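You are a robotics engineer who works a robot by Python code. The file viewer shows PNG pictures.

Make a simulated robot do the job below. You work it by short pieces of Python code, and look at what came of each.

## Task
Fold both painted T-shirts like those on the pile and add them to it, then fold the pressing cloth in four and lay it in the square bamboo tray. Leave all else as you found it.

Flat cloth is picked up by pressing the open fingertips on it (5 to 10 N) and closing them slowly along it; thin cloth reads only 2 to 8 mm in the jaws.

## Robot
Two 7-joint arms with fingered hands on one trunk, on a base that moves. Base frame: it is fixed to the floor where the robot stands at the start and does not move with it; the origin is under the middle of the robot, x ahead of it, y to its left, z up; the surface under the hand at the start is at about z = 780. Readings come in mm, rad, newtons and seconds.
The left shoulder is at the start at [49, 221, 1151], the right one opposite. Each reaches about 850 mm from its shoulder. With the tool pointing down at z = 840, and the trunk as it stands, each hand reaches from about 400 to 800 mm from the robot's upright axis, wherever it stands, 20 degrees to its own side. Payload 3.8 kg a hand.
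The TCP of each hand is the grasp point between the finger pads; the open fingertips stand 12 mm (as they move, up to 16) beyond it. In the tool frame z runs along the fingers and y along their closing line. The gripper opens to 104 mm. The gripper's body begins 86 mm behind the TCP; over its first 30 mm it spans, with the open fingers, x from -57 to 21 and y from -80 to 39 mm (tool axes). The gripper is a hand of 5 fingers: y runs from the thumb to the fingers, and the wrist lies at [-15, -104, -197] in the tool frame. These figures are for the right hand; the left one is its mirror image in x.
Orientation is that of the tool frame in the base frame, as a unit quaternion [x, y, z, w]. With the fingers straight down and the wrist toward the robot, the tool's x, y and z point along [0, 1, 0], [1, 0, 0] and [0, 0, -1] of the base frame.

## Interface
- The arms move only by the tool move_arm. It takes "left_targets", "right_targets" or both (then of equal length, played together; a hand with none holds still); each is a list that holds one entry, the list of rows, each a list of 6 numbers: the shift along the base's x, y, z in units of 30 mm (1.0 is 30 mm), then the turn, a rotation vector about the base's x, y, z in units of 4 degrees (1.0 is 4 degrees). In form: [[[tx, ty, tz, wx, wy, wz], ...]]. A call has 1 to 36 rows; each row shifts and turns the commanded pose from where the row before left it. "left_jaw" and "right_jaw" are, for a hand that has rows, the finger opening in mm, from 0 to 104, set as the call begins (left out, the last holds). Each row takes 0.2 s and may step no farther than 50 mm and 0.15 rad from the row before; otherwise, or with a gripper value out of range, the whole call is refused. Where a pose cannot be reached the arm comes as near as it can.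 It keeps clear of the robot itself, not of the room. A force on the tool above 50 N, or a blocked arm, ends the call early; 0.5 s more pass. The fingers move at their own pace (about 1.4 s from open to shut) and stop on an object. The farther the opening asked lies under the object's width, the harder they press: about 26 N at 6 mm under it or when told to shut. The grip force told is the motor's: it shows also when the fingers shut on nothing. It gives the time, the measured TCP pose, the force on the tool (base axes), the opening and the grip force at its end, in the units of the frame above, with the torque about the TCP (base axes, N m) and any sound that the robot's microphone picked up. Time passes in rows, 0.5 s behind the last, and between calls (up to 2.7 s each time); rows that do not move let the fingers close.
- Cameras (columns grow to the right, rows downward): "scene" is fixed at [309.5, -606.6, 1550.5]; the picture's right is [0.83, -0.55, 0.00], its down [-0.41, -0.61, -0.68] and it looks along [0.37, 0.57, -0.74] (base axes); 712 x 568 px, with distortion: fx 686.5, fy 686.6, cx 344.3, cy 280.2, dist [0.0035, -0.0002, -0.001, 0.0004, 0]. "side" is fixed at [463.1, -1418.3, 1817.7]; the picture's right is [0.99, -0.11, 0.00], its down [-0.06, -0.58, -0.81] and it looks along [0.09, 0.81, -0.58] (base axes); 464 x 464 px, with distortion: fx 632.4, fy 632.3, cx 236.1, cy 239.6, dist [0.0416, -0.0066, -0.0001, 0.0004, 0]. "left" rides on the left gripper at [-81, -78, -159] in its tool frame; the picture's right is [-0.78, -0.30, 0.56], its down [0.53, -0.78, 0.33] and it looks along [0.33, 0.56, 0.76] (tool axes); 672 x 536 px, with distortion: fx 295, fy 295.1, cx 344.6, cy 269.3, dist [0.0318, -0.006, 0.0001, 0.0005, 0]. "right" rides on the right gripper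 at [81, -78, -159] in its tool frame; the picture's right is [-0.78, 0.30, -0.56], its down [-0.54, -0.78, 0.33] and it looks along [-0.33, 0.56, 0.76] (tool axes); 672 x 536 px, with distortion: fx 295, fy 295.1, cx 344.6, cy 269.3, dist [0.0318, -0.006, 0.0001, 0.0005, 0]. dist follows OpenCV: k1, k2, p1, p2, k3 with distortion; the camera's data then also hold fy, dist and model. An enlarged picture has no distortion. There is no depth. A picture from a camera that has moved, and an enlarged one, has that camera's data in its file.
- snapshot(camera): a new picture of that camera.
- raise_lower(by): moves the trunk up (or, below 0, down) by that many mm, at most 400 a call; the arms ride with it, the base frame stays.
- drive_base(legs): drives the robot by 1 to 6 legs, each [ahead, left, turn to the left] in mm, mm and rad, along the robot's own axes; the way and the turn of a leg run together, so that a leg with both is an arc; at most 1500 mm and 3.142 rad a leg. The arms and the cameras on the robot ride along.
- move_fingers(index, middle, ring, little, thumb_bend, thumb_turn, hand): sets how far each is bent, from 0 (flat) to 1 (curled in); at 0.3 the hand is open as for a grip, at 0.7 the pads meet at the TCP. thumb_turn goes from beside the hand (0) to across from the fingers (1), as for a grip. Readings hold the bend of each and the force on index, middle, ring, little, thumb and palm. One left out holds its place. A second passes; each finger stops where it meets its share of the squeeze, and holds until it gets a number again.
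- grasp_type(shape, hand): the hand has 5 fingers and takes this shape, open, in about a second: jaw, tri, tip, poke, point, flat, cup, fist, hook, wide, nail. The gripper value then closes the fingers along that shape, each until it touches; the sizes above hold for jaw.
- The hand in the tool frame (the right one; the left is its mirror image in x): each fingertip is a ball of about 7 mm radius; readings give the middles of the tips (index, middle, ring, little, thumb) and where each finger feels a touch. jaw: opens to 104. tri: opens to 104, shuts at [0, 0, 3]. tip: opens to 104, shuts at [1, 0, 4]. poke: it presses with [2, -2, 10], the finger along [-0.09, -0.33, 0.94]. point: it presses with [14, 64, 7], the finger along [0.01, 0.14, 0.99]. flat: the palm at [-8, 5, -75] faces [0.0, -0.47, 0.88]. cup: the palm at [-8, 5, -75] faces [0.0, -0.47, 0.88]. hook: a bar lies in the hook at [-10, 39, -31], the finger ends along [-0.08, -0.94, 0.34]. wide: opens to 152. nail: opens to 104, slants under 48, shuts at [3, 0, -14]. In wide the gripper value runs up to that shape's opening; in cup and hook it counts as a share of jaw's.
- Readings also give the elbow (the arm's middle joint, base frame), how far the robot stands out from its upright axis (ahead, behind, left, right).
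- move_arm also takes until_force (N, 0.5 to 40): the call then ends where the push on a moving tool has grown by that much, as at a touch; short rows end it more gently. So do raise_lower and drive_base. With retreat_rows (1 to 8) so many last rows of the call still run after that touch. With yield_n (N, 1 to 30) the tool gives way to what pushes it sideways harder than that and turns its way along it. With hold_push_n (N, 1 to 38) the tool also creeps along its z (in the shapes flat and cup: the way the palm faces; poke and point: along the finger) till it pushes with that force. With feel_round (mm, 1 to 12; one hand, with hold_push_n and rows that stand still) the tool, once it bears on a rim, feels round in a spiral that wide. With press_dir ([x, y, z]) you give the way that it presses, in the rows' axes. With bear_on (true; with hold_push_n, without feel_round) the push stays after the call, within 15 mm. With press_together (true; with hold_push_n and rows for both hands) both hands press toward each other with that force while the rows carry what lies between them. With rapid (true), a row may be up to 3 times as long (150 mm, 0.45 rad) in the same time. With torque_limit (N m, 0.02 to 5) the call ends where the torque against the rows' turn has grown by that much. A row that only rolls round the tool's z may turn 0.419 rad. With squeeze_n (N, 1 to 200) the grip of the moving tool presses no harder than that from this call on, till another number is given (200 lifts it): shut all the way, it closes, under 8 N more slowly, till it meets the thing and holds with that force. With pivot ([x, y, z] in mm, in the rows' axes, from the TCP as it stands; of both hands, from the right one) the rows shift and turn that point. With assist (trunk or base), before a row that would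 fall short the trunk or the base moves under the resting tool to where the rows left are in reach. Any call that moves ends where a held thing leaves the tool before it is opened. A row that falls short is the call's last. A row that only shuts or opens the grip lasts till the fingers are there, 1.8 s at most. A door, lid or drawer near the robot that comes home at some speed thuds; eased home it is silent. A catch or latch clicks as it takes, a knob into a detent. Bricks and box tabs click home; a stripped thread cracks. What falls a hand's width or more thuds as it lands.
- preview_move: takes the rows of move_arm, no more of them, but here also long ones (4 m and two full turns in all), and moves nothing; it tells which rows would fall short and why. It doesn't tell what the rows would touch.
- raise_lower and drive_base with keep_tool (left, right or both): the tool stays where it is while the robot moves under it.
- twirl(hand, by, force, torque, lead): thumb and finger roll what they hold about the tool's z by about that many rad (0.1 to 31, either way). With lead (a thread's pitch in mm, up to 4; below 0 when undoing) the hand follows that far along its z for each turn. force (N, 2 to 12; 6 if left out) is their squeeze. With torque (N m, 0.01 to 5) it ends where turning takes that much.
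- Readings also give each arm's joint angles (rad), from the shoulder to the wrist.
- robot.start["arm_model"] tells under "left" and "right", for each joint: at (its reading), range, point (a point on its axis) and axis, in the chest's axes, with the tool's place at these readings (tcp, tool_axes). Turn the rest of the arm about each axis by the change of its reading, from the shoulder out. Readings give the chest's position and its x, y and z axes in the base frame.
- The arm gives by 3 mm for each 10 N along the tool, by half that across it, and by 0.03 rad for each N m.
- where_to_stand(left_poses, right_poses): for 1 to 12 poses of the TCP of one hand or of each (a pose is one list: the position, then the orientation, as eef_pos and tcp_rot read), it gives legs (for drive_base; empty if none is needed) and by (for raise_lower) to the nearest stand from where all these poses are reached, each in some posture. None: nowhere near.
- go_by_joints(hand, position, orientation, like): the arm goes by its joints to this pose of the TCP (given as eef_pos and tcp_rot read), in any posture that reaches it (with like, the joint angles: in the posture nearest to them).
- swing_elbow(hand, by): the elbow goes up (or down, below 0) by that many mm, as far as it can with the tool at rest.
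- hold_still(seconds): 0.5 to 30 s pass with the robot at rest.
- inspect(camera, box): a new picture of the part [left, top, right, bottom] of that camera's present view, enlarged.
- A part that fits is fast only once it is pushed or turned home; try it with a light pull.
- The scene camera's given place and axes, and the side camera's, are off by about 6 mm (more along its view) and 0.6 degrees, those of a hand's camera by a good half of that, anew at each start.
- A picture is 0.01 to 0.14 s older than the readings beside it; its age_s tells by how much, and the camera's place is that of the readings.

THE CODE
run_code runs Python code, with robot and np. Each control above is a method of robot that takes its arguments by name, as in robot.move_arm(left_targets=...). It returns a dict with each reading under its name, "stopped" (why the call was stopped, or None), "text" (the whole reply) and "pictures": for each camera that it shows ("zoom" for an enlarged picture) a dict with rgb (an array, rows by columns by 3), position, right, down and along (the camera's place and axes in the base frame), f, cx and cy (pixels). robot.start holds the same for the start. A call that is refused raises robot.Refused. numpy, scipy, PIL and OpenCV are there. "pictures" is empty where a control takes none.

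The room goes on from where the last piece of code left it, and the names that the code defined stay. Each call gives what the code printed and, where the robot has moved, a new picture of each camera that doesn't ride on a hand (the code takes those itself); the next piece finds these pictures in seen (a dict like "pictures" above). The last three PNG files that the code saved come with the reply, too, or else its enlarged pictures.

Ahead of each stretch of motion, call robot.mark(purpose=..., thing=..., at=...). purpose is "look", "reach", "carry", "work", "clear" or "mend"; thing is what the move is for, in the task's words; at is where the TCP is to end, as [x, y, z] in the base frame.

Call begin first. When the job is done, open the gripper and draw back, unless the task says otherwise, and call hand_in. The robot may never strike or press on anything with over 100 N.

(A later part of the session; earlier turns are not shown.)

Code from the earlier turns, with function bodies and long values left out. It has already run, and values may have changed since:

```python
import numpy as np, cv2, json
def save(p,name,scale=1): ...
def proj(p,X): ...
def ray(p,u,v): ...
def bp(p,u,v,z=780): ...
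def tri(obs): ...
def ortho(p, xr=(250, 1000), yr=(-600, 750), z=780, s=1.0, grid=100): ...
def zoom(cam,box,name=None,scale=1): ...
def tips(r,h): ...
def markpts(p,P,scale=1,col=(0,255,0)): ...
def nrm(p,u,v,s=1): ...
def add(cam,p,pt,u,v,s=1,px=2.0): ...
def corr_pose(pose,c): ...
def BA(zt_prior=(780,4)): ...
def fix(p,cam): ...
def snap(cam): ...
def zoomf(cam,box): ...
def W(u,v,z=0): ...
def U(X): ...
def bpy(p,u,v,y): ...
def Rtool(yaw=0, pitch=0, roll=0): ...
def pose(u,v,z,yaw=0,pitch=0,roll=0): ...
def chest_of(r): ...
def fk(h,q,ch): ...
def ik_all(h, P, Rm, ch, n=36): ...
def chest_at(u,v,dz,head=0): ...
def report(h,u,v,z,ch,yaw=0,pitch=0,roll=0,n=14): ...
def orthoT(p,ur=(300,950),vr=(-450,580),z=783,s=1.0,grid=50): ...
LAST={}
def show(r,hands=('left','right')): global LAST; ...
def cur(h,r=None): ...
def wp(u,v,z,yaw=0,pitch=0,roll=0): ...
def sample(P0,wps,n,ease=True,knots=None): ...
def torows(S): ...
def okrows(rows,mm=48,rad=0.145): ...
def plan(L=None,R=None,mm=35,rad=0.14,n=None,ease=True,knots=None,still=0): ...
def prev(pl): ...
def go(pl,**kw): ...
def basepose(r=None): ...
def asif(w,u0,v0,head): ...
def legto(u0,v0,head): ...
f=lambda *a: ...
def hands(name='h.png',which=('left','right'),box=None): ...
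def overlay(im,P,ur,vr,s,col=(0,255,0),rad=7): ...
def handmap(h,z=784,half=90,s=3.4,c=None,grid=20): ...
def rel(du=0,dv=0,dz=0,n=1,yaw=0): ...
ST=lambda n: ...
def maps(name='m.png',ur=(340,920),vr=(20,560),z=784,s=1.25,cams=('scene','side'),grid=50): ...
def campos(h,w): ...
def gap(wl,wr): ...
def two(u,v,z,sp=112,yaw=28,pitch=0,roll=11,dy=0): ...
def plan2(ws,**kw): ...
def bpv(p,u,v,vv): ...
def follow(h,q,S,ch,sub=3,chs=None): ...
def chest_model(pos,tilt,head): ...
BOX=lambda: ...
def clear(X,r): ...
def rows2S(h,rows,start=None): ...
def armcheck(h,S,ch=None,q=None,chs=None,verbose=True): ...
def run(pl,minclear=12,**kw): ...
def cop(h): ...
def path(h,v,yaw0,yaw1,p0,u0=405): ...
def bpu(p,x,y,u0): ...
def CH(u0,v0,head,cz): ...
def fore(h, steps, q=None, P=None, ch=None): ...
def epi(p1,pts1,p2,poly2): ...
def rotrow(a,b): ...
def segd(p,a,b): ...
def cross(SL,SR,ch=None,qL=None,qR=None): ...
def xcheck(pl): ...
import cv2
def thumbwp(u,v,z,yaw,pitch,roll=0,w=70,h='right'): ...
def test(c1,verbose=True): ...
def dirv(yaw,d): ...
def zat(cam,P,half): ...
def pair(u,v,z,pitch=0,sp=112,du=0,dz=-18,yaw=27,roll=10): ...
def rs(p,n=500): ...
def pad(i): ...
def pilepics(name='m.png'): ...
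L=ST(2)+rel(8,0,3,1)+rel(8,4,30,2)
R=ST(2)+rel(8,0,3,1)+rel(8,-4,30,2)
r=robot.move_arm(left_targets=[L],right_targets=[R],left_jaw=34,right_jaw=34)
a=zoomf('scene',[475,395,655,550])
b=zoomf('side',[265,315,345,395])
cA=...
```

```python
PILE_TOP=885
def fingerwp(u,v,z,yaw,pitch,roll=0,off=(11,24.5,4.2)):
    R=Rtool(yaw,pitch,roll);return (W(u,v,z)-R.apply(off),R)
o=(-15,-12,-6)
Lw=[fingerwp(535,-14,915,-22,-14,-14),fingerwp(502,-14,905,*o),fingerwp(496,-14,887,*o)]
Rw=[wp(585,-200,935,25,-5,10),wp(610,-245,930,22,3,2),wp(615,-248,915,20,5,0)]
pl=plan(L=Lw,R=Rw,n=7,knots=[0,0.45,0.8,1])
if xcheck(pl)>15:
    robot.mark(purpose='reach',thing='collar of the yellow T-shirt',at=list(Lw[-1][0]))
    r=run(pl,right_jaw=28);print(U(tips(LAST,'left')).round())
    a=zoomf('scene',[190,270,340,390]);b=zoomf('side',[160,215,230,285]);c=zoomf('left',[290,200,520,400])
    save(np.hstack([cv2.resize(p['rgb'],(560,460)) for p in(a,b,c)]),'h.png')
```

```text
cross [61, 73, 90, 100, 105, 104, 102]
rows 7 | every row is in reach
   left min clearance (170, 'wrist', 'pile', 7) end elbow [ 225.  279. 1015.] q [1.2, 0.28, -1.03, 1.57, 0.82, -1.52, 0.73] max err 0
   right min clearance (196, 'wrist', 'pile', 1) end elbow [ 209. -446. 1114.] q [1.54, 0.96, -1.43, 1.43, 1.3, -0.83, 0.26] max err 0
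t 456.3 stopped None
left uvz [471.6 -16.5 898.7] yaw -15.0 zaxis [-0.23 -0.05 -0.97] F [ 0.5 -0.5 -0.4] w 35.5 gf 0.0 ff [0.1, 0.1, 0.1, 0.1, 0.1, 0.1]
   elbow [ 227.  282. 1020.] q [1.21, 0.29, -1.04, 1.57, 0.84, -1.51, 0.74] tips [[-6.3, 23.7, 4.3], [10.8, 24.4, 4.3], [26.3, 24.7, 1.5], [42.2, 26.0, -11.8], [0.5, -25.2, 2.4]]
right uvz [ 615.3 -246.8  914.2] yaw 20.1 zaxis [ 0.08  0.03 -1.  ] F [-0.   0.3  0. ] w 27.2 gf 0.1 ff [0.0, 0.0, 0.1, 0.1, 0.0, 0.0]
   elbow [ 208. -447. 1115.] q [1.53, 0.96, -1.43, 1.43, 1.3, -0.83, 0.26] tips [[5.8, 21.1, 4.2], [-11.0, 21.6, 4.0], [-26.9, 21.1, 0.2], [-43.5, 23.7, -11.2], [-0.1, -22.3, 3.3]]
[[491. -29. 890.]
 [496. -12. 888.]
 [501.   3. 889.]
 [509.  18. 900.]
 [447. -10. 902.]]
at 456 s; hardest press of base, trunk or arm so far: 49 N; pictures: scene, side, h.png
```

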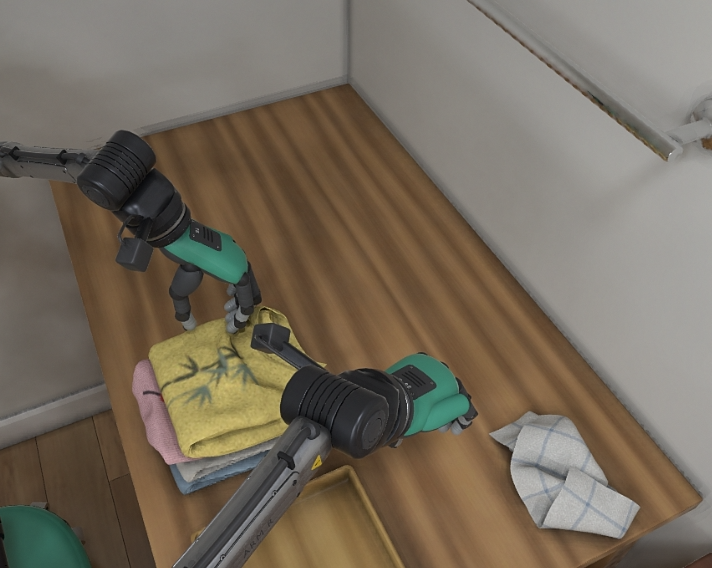

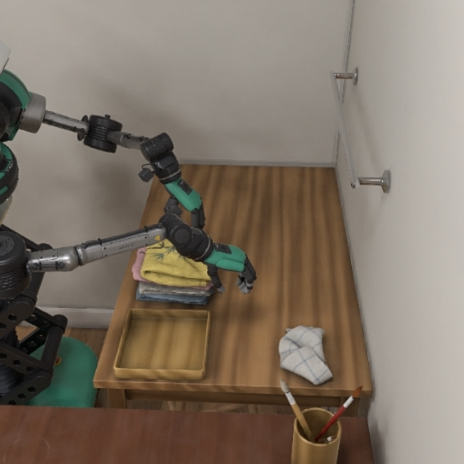

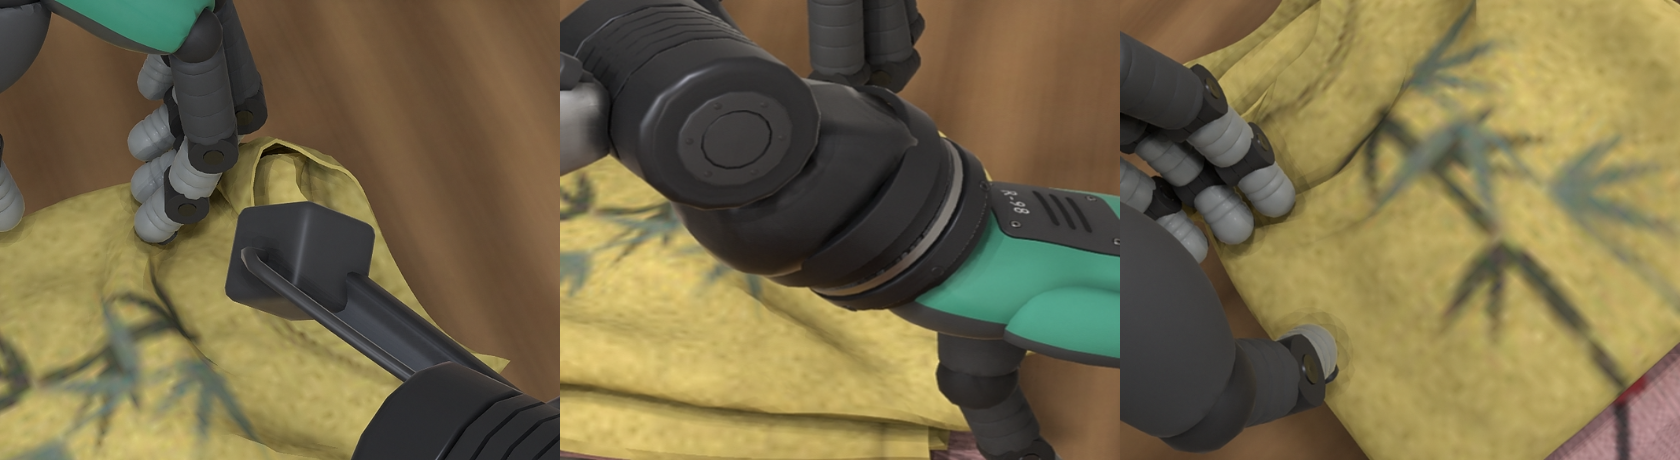

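```python
Lw=[fingerwp(510,-12,881,*o),fingerwp(535,-14,875,*o),fingerwp(560,-16,871,*o),fingerwp(582,-16,873,*o),fingerwp(600,-5,905,*o),fingerwp(605,20,940,-15,-5,-6)]
pl=plan(L=Lw,n=11)
if xcheck(pl)>15:
    robot.mark(purpose='work',thing='collar of the yellow T-shirt',at=list(Lw[3][0]))
    r=run(pl)
    a=zoomf('scene',[130,280,360,470]);c=zoomf('left',[380,230,672,536]);d=zoomf('right',[0,230,300,536])
    save(np.hstack([cv2.resize(p['rgb'],(600,480)) for p in(a,c,d)]),'h.png')
    maps('m.png',ur=(350,610),vr=(-190,40),z=866,s=2.0,grid=20,cams=('scene','left','right'))
```

```text
cross [98, 93, 86, 79, 75, 76, 83, 94, 106, 117, 126]
rows 11 | every row is in reach
   left min clearance (154, 'wrist', 'pile', 5) end elbow [ 248.  260. 1062.] q [1.38, 0.21, -0.97, 1.18, 0.88, -1.35, 0.48] max err 0
t 459.0 stopped None
left uvz [578.   14.5 946.5] yaw -15.0 zaxis [-0.11 -0.08 -0.99] F [-0.8 -0.1 -0.5] w 35.5 gf 0.1 ff [0.0, 0.0, 0.1, 0.0, 0.1, 0.0]
   elbow [ 249.  262. 1062.] q [1.38, 0.21, -0.98, 1.18, 0.88, -1.34, 0.48] tips [[-6.3, 23.7, 4.3], [10.8, 24.4, 4.3], [26.3, 24.7, 1.5], [42.2, 26.0, -11.8], [0.5, -25.2, 2.4]]
at 459 s; hardest press of base, trunk or arm so far: 49 N; pictures: scene, side, h.png, m.png
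```

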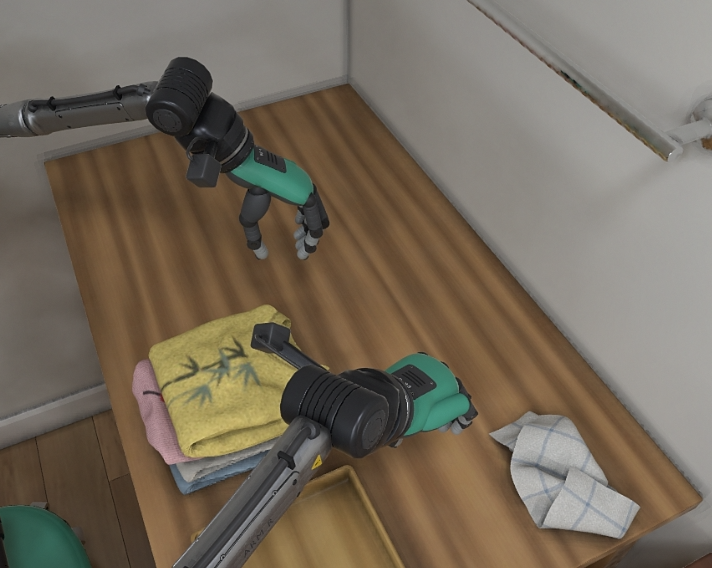

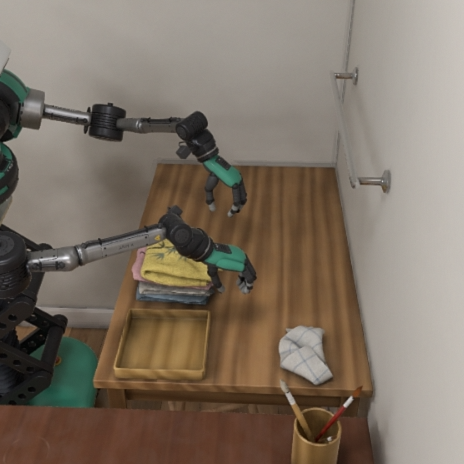

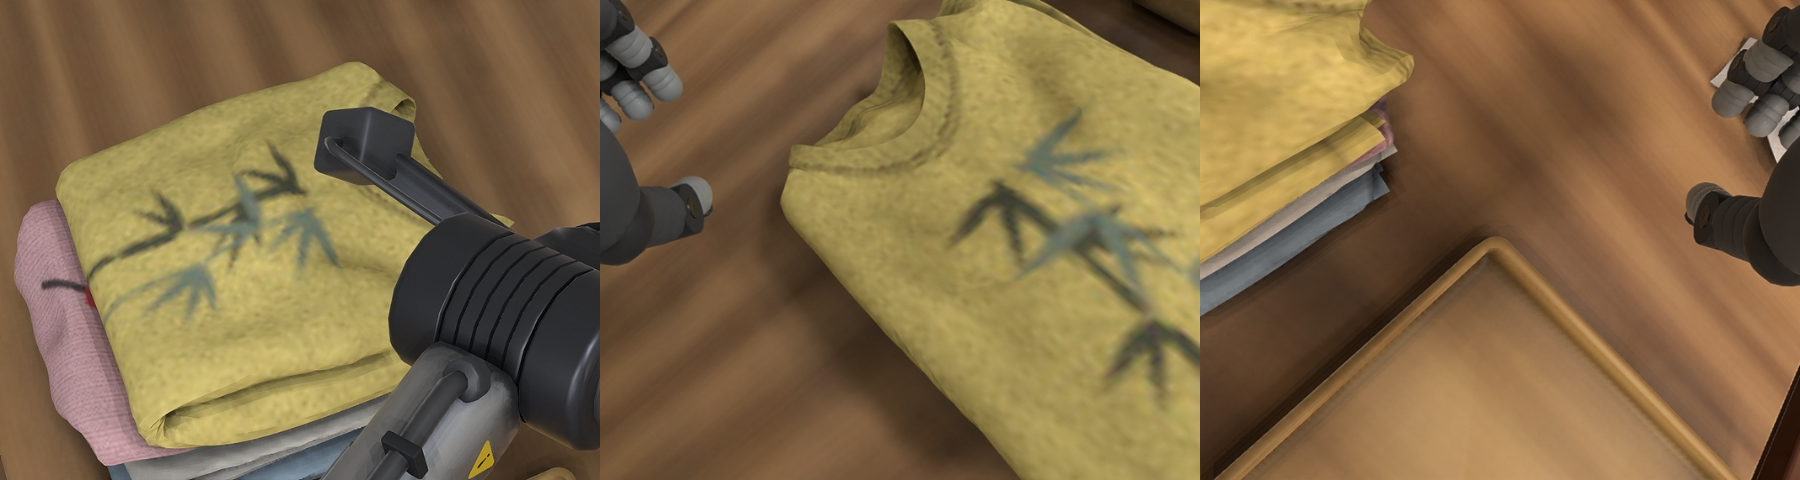

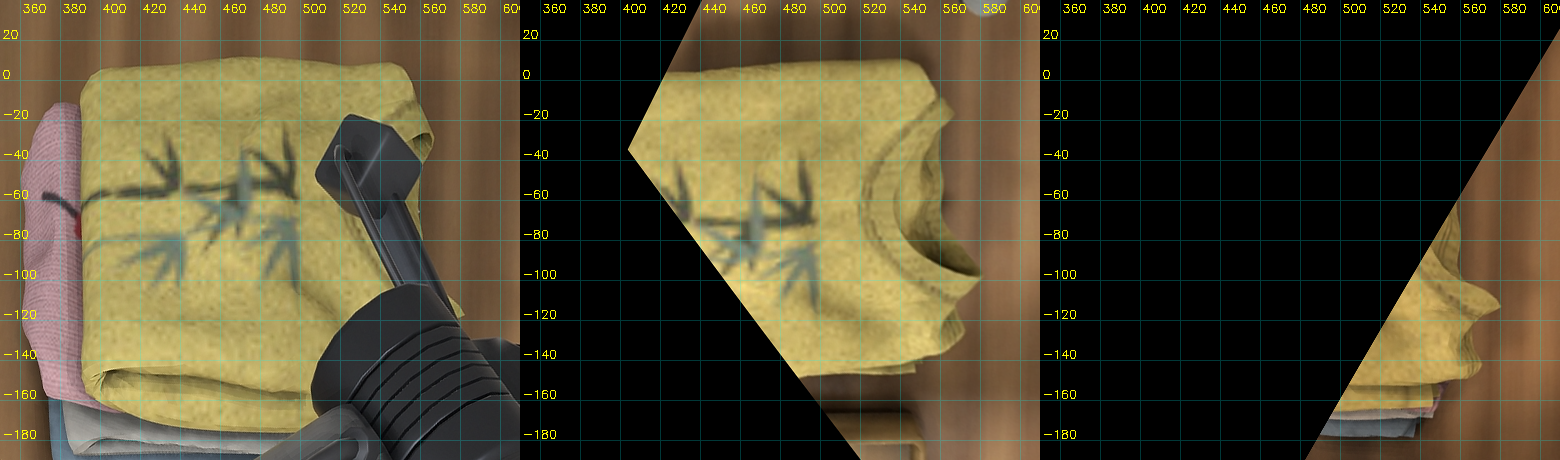

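```python
robot.mark(purpose='reach',thing='corner of the pressing cloth',at=list(W(767,-245,792)))
r=robot.drive_base(legs=[legto(70,-24,3)]);show(r);print(U(np.r_[basepose()[:2],0]))
pr=snap('right');a=zoomf('right',[200,150,450,420]);b=zoomf('scene',[475,395,575,475]);c=zoomf('left',[380,30,672,260])
save(np.hstack([cv2.resize(p['rgb'],(600,480)) for p in(a,b,c)]),'h.png')
save(np.hstack([handmap('right',z=784,half=70,s=4.8,c=(775,-260,0)),orthoT(snap('left'),(705,845),(-330,-190),784,4.8,20)[:670,:670]]),'m.png')
```

```text
t 461.2 stopped None
left uvz [714.2  -3.1 946.6] yaw -16.2 zaxis [-0.11 -0.07 -0.99] F [0.2 0.7 0.5] w 35.5 gf 0.1 ff [0.0, 0.0, 0.0, 0.0, 0.0, 0.0]
   elbow [ 390.  250. 1066.] q [1.38, 0.21, -0.98, 1.18, 0.88, -1.34, 0.48] tips [[-6.3, 23.7, 4.3], [10.8, 24.4, 4.3], [26.3, 24.7, 1.5], [42.2, 26.0, -11.8], [0.5, -25.2, 2.4]]
right uvz [ 745.4 -265.3  913.2] yaw 18.9 zaxis [ 0.08  0.03 -1.  ] F [-0.4  0.   0.4] w 27.2 gf 0.0 ff [0.0, 0.0, 0.0, 0.1, 0.1, 0.0]
   elbow [ 336. -454. 1114.] q [1.53, 0.96, -1.43, 1.43, 1.3, -0.83, 0.26] tips [[5.8, 21.1, 4.2], [-11.0, 21.6, 4.0], [-26.9, 21.1, 0.2], [-43.5, 23.7, -11.2], [-0.1, -22.3, 3.3]]
[ 73.57420026 -26.39483011   0.        ]
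at 461 s; hardest press of base, trunk or arm so far: 49 N; pictures: scene, side, h.png, m.png
```

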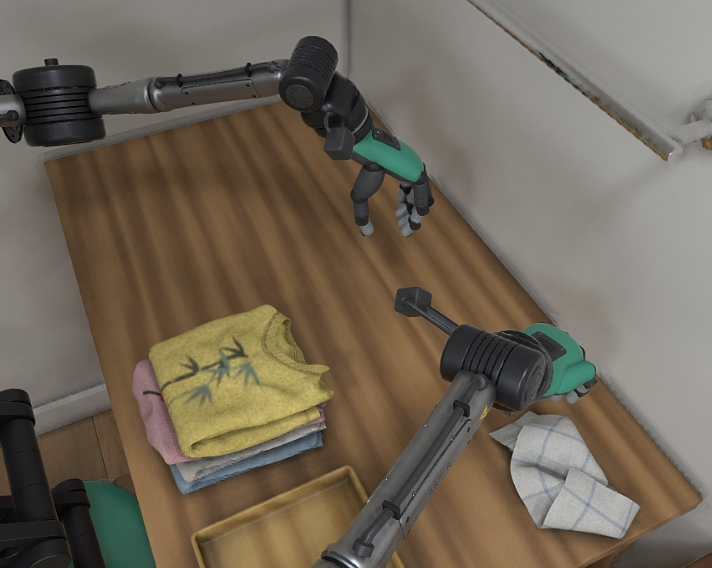

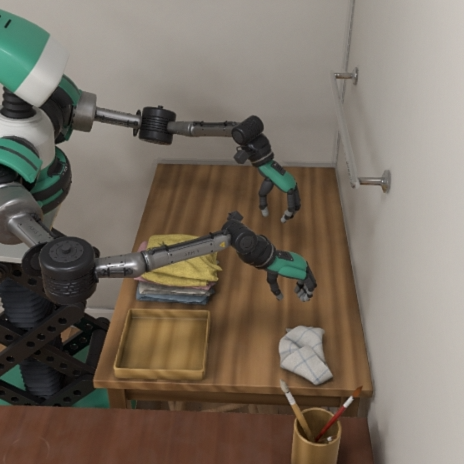

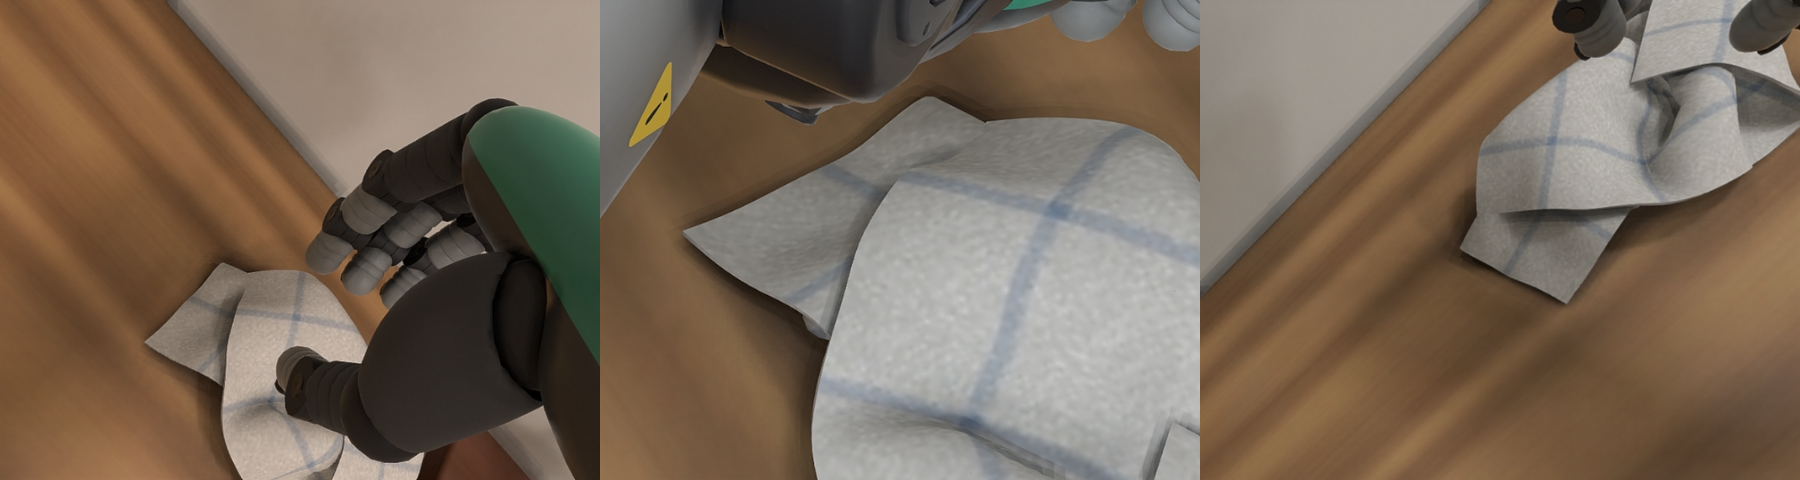

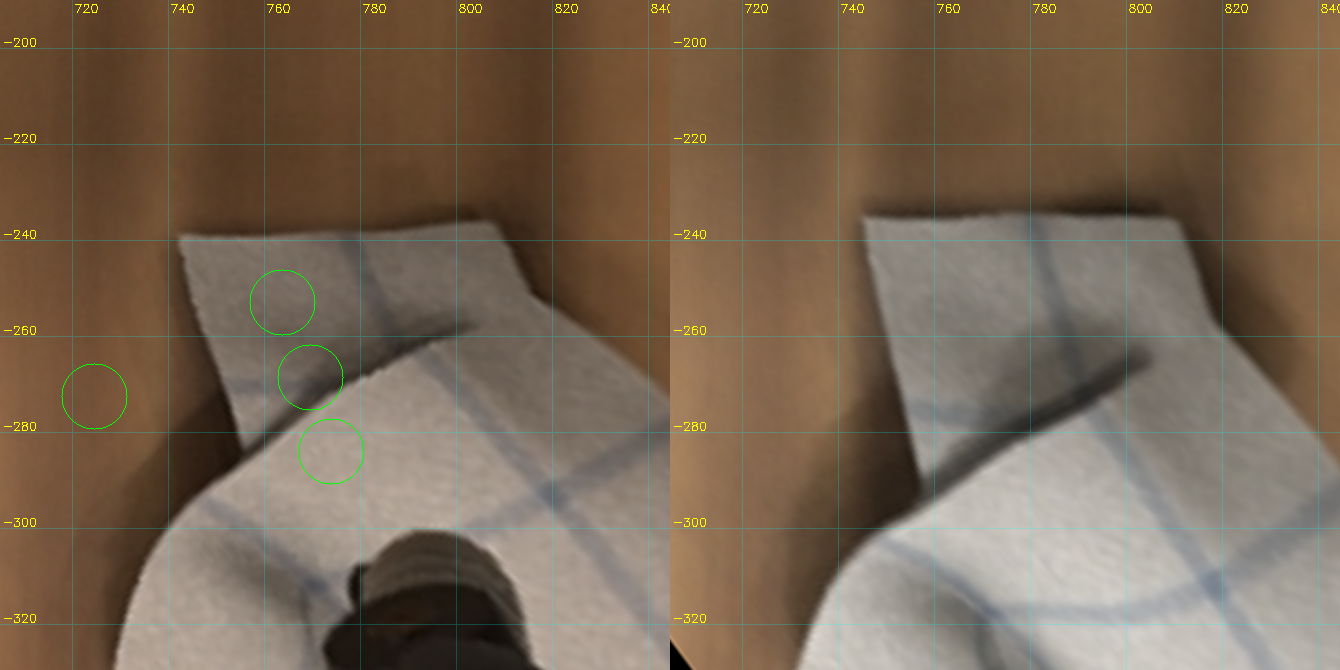

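```python
def zat(cam,P,half,n=560):
    p=snap(cam);x,y=proj(p,np.array([P]))[0];H,Wd=p['rgb'].shape[:2]
    b=[int(max(0,x-half)),int(max(0,y-half*0.8)),int(min(Wd,x+half)),int(min(H,y+half*0.8))]
    return zoomf(cam,b)
def enh(im):
    g=cv2.cvtColor(im,cv2.COLOR_RGB2LAB);g[...,0]=cv2.createCLAHE(3.0,(4,4)).apply(g[...,0]);return cv2.cvtColor(g,cv2.COLOR_LAB2RGB)
zA=[zat('left',W(785,-255,795),50),zat('right',W(785,-255,795),55),zat('left',W(775,-335,815),50),zat('scene',W(785,-255,795),50)]
f=lambda p:enh(cv2.resize(p['rgb'],(672,538)))
save(np.vstack([np.hstack([f(zA[0]),f(zA[1])]),np.hstack([f(zA[2]),f(zA[3])])]),'h.png')
```

```text
at 461 s; hardest press of base, trunk or arm so far: 49 N; pictures: h.png
```

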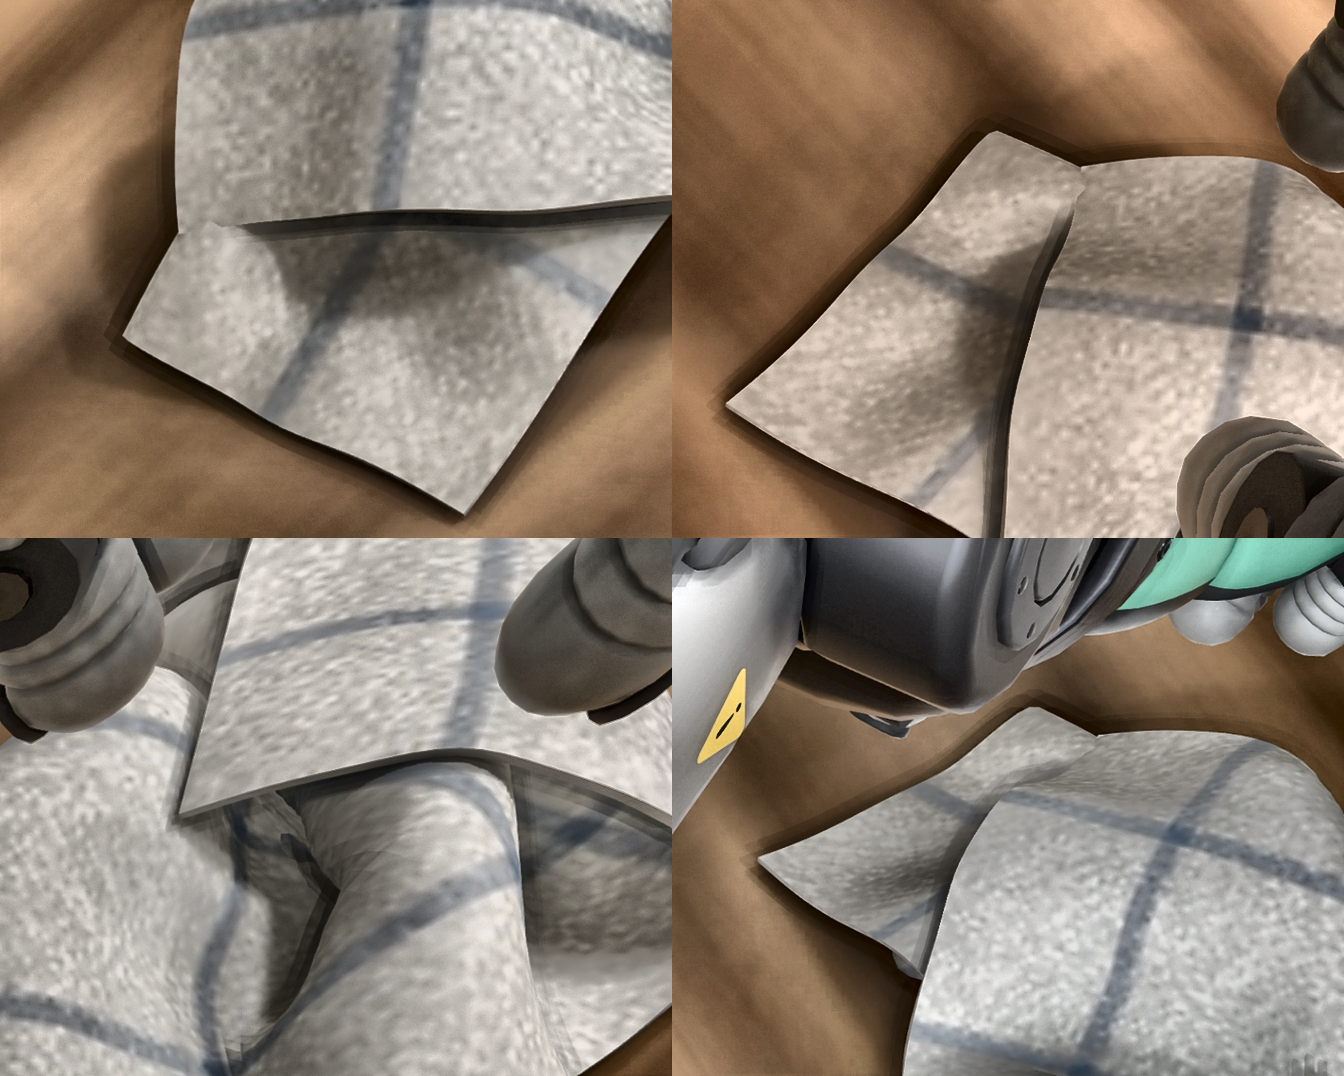

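```python
pl=plan(R=[wp(750,-252,860,35,2,0),wp(753,-248,820,45,0.5,0),wp(754,-251,799,45,0.5,0)],mm=30)
if xcheck(pl)>15:
    r=run(pl);print(U(tips(LAST,'right')).round())
    z1=zat('right',cur('right')[0],70);z2=zat('left',cur('right')[0],55)
    save(np.hstack([handmap('right',z=784,half=60,s=4.5)[:538],z1['rgb'][:538],z2['rgb'][:538]]),'h.png')
```

```text
cross [131, 143, 159, 179, 189, 195]
rows 6 | every row is in reach
   right min clearance (58, 'wrist', 'cup', 6) end elbow [ 372. -396. 1060.] q [1.34, 0.69, -1.34, 0.93, 1.76, -0.84, -0.7] max err 0
t 462.9 stopped None
right uvz [ 752.  -250.7  799.7] yaw 45.1 zaxis [-0.  0. -1.] F [-0.1  0.2  0.6] w 27.2 gf 0.1 ff [0.1, 0.1, 0.0, 0.0, 0.1, 0.1]
   elbow [ 369. -398. 1058.] q [1.33, 0.69, -1.31, 0.92, 1.74, -0.86, -0.7] tips [[5.8, 21.1, 4.2], [-11.0, 21.6, 4.0], [-26.9, 21.1, 0.2], [-43.5, 23.7, -11.2], [-0.1, -22.3, 3.3]]
[[ 763. -232.  796.]
 [ 775. -243.  796.]
 [ 786. -255.  799.]
 [ 800. -265.  811.]
 [ 736. -267.  796.]]
at 463 s; hardest press of base, trunk or arm so far: 49 N; pictures: scene, side, h.png
```

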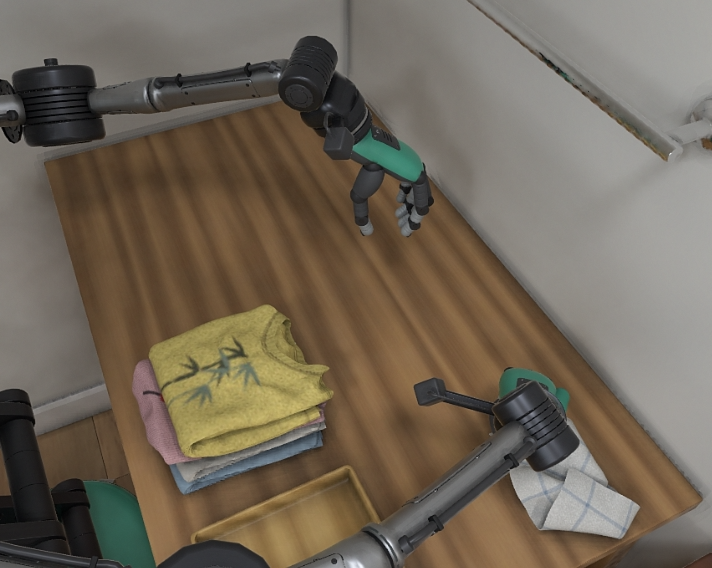

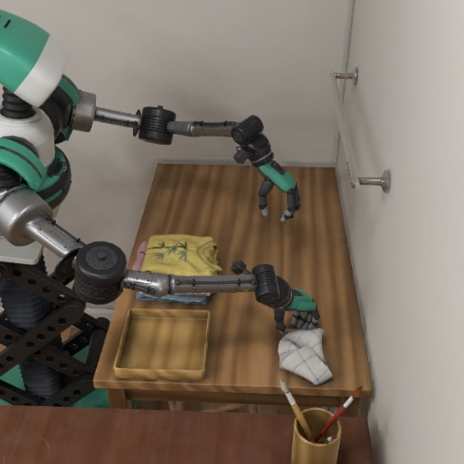

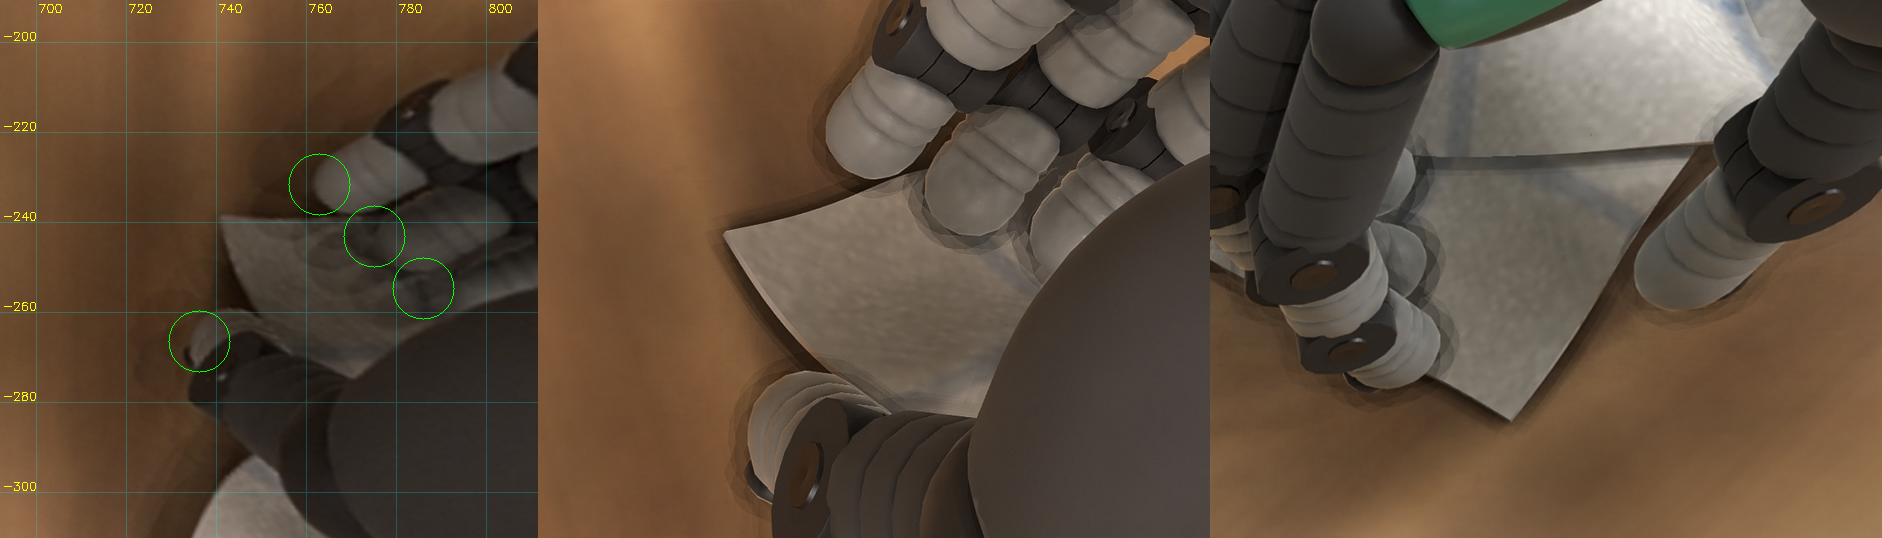

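```python
r=robot.move_arm(right_targets=[rel(1.5,0,-3,1)+ST(3)],hold_push_n=5.5);show(r,['right']);print(cop('right'))
r=robot.move_arm(right_targets=[rel(4,2,0,3)+ST(4)],right_jaw=0,squeeze_n=15,hold_push_n=5);show(r,['right'])
z1=zat('right',cur('right')[0],60);z2=zat('left',cur('right')[0],50)
save(np.hstack([z1['rgb'][:538],z2['rgb'][:538]]),'h.png')
```

```text
t 464.0 stopped None
right uvz [ 754.1 -251.9  791.9] yaw 45.2 zaxis [ 0.01  0.01 -1.  ] F [-1.1  0.7  5.5] w 27.2 gf 0.0 ff [0.5, 0.0, 0.0, 0.1, 2.8, 0.0]
   elbow [ 372. -390. 1055.] q [1.32, 0.67, -1.3, 0.88, 1.74, -0.85, -0.73] tips [[5.8, 21.1, 4.2], [-10.9, 20.3, 3.7], [-26.9, 21.1, 0.2], [-43.5, 23.7, -11.2], [-0.1, -22.3, 3.3]]
[-12.    0.5  12. ]
t 465.8 stopped None
right uvz [ 757.4 -248.4  792.3] yaw 45.1 zaxis [ 0.01  0.   -1.  ] F [-0.7 -0.6  4. ] w 0.0 gf 15.2 ff [0.1, 0.0, 0.1, 0.0, 2.5, 0.1]
   elbow [ 379. -386. 1054.] q [1.32, 0.65, -1.29, 0.85, 1.74, -0.86, -0.74] tips [[7.1, 2.2, 4.0], [-11.6, 1.0, 3.9], [-27.7, -0.2, -0.4], [-43.3, 1.1, -12.1], [0.2, -7.9, 3.7]]
at 466 s; hardest press of base, trunk or arm so far: 49 N; pictures: scene, side, h.png
```

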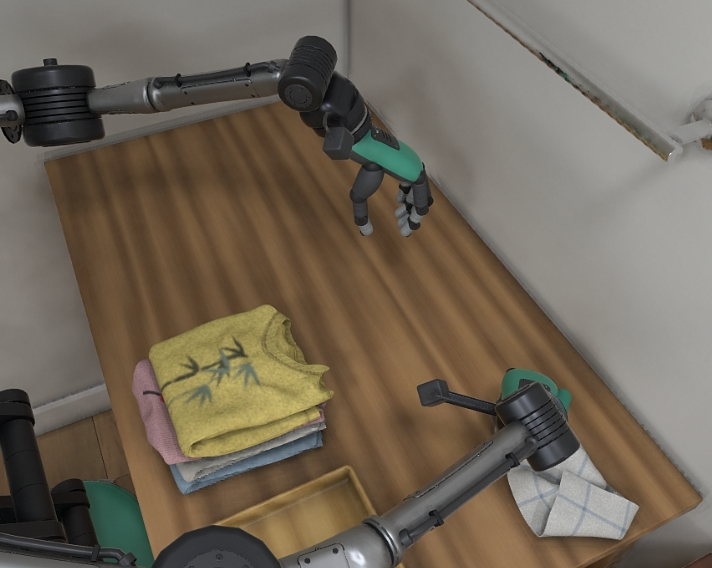

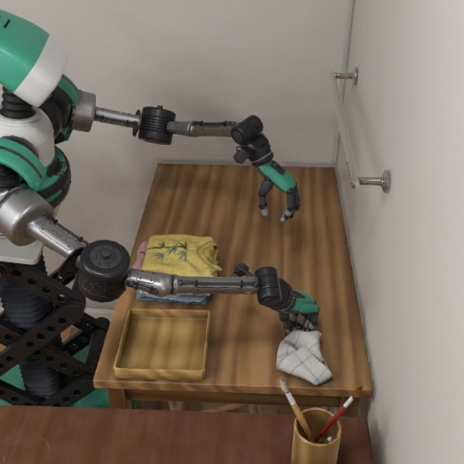

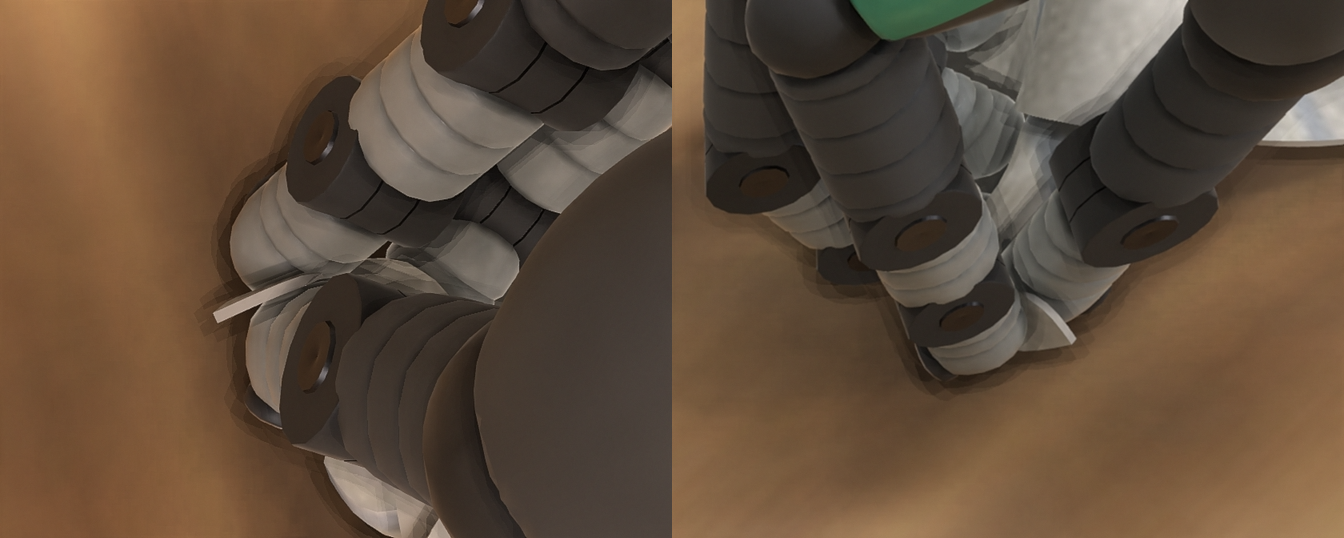

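```python
Rw=[wp(750,-235,850,43,3,0),wp(720,-160,1010,38,12,3),wp(690,-50,1170,33,22,6),wp(660,50,1235,30,28,8)]
Lw=[wp(705,50,955,-17,-3,-8),wp(690,140,970,-17,0,-20),wp(675,220,985,-15,0,-32),wp(660,270,995,-12,0,-40)]
pl=plan(L=Lw,R=Rw,mm=33,knots=[0,0.11,0.44,0.78,1])
if xcheck(pl)>15:
    robot.mark(purpose='carry',thing='pressing cloth',at=list(Rw[-1][0]))
    r=run(pl)
    save(np.hstack([snap('left')['rgb'],snap('right')['rgb']]),'h.png')
```

```text
cross [201, 210, 220, 228, 234, 239, 243, 244, 245, 248, 253, 257, 259, 263, 267, 271, 275, 277, 273, 268, 264, 260, 256, 253]
rows 24 | every row is in reach
   left min clearance (93, 'wrist', 'left wall', 24) end elbow [ 275.  412. 1031.] q [1.02, 0.82, -0.43, 1.3, 1.61, -1.33, 0.11] max err 0
   right min clearance (63, 'wrist', 'cup', 1) end elbow [ 398. -347. 1214.] q [1.94, 0.51, -1.24, 1.61, 1.18, -1.03, 0.76] max err 0
t 471.3 stopped None
left uvz [658.8 269.6 994.9] yaw -12.1 zaxis [-0.14 -0.63 -0.77] F [ 0.2 -0.7  0.2] w 35.5 gf 0.1 ff [0.1, 0.0, 0.0, 0.1, 0.0, 0.1]
   elbow [ 275.  412. 1031.] q [1.02, 0.82, -0.42, 1.31, 1.6, -1.34, 0.12] tips [[-6.3, 23.7, 4.3], [10.8, 24.4, 4.3], [26.3, 24.7, 1.5], [42.2, 26.0, -11.8], [0.5, -25.2, 2.4]]
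right uvz [ 660.4   49.6 1233. ] yaw 30.0 zaxis [ 0.33  0.35 -0.87] F [-0.2  0.2 -0.3] w 0.0 gf 15.1 ff [0.0, 0.1, 0.0, 0.1, 0.0, 0.1]
   elbow [ 399. -351. 1209.] q [1.93, 0.51, -1.22, 1.61, 1.17, -1.04, 0.76] tips [[8.0, 0.8, 3.2], [-11.6, 1.0, 3.9], [-27.7, -0.2, -0.4], [-43.3, 1.1, -12.1], [-0.6, -6.8, 2.6]]
at 472 s; hardest press of base, trunk or arm so far: 49 N; pictures: scene, side, h.png
```

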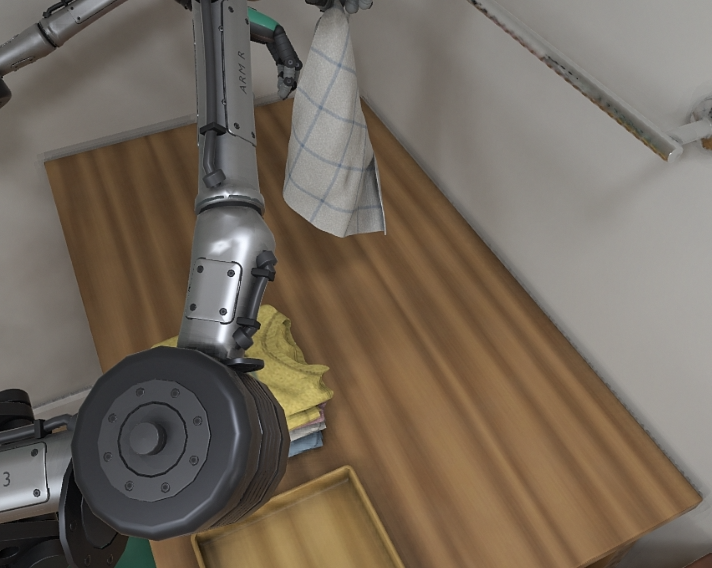

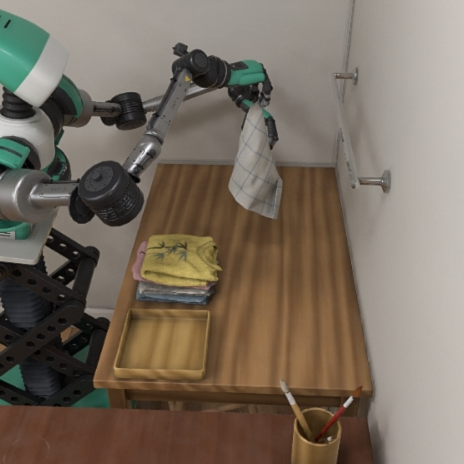

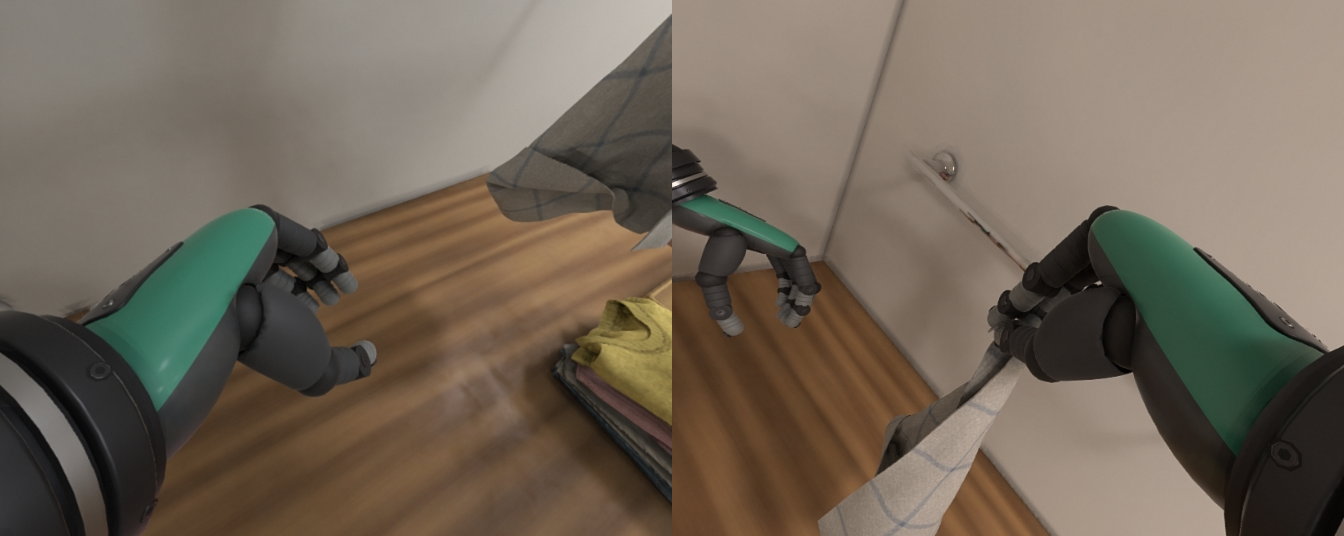

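```python
z1=zoomf('scene',[200,0,480,250]);z2=zoomf('side',[195,95,315,225]);z3=zoomf('left',[440,0,672,270]);z4=zoomf('right',[100,300,400,536])
def tile(ps,name,e=False):
    ims=[(enh(p['rgb']) if e else p['rgb']) for p in ps];Hm=max(i.shape[0] for i in ims);Wm=max(i.shape[1] for i in ims)
    def pad(i): o=np.zeros((Hm,Wm,3),np.uint8);o[:i.shape[0],:i.shape[1]]=i;return o
    ims=[pad(i) for i in ims]
    if len(ims)==4: save(np.vstack([np.hstack(ims[:2]),np.hstack(ims[2:])]),name)
    else: save(np.hstack(ims),name)
    print('tile',Wm,Hm)
tile([z1,z2,z3,z4],'h.png',True)
```

```text
tile 712 571
at 474 s; hardest press of base, trunk or arm so far: 49 N; pictures: h.png
```

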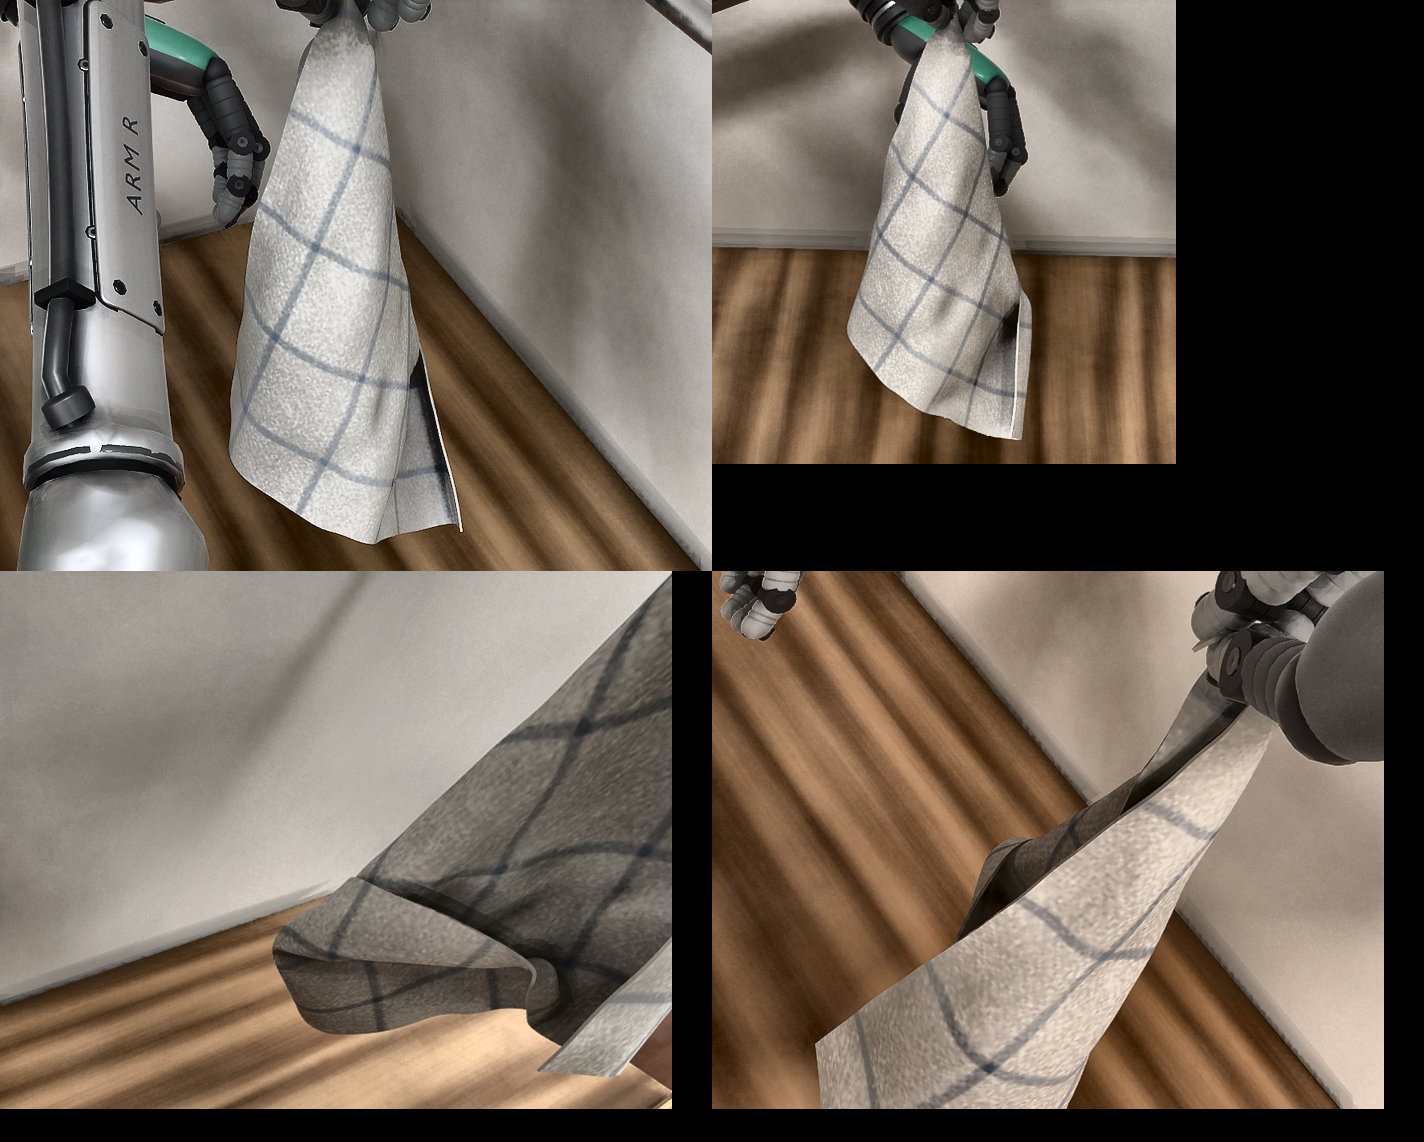

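```python
z5=zoomf('left',[570,150,672,250]);z6=zoomf('left',[480,130,600,230]);z7=zoomf('scene',[310,140,400,240]);z8=zoomf('side',[225,150,295,222])
tile([z5,z6,z7,z8],'h.png',True)
def T3(*obs):
    t=tri(list(obs));print(U(t[0]).round(),t[1].round(1));return U(t[0])
cF=T3((z3,538,1071-571),(z4,815-712,1043-571))
T3((z1,358,148),(z2,947-712,115));T3((z1,316,248),(z2,912-712,177));T3((z1,276,338),(z2,882-712,234));T3((z1,366,385),(z2,933-712,280));T3((z1,330,465),(z2,902-712,338));T3((z1,461,531),(z2,1016-712,438));T3((z1,375,543),(z2,930-712,413))
```

```text
tile 712 571
[ 608.   68. 1010.] [1.5 1.5]
[ 661.   18. 1175.] [0.3 0.3]
[ 639.   16. 1131.] [0.3 0.3]
[ 618.   20. 1085.] [0.5 0.5]
[ 653.   -7. 1065.] [1.1 1.1]
[ 633.   -7. 1020.] [0.4 0.4]
[714.  -3. 937.] [0.7 0.7]
[653. -18. 967.] [0.5 0.5]
at 474 s; hardest press of base, trunk or arm so far: 49 N; pictures: h.png
```

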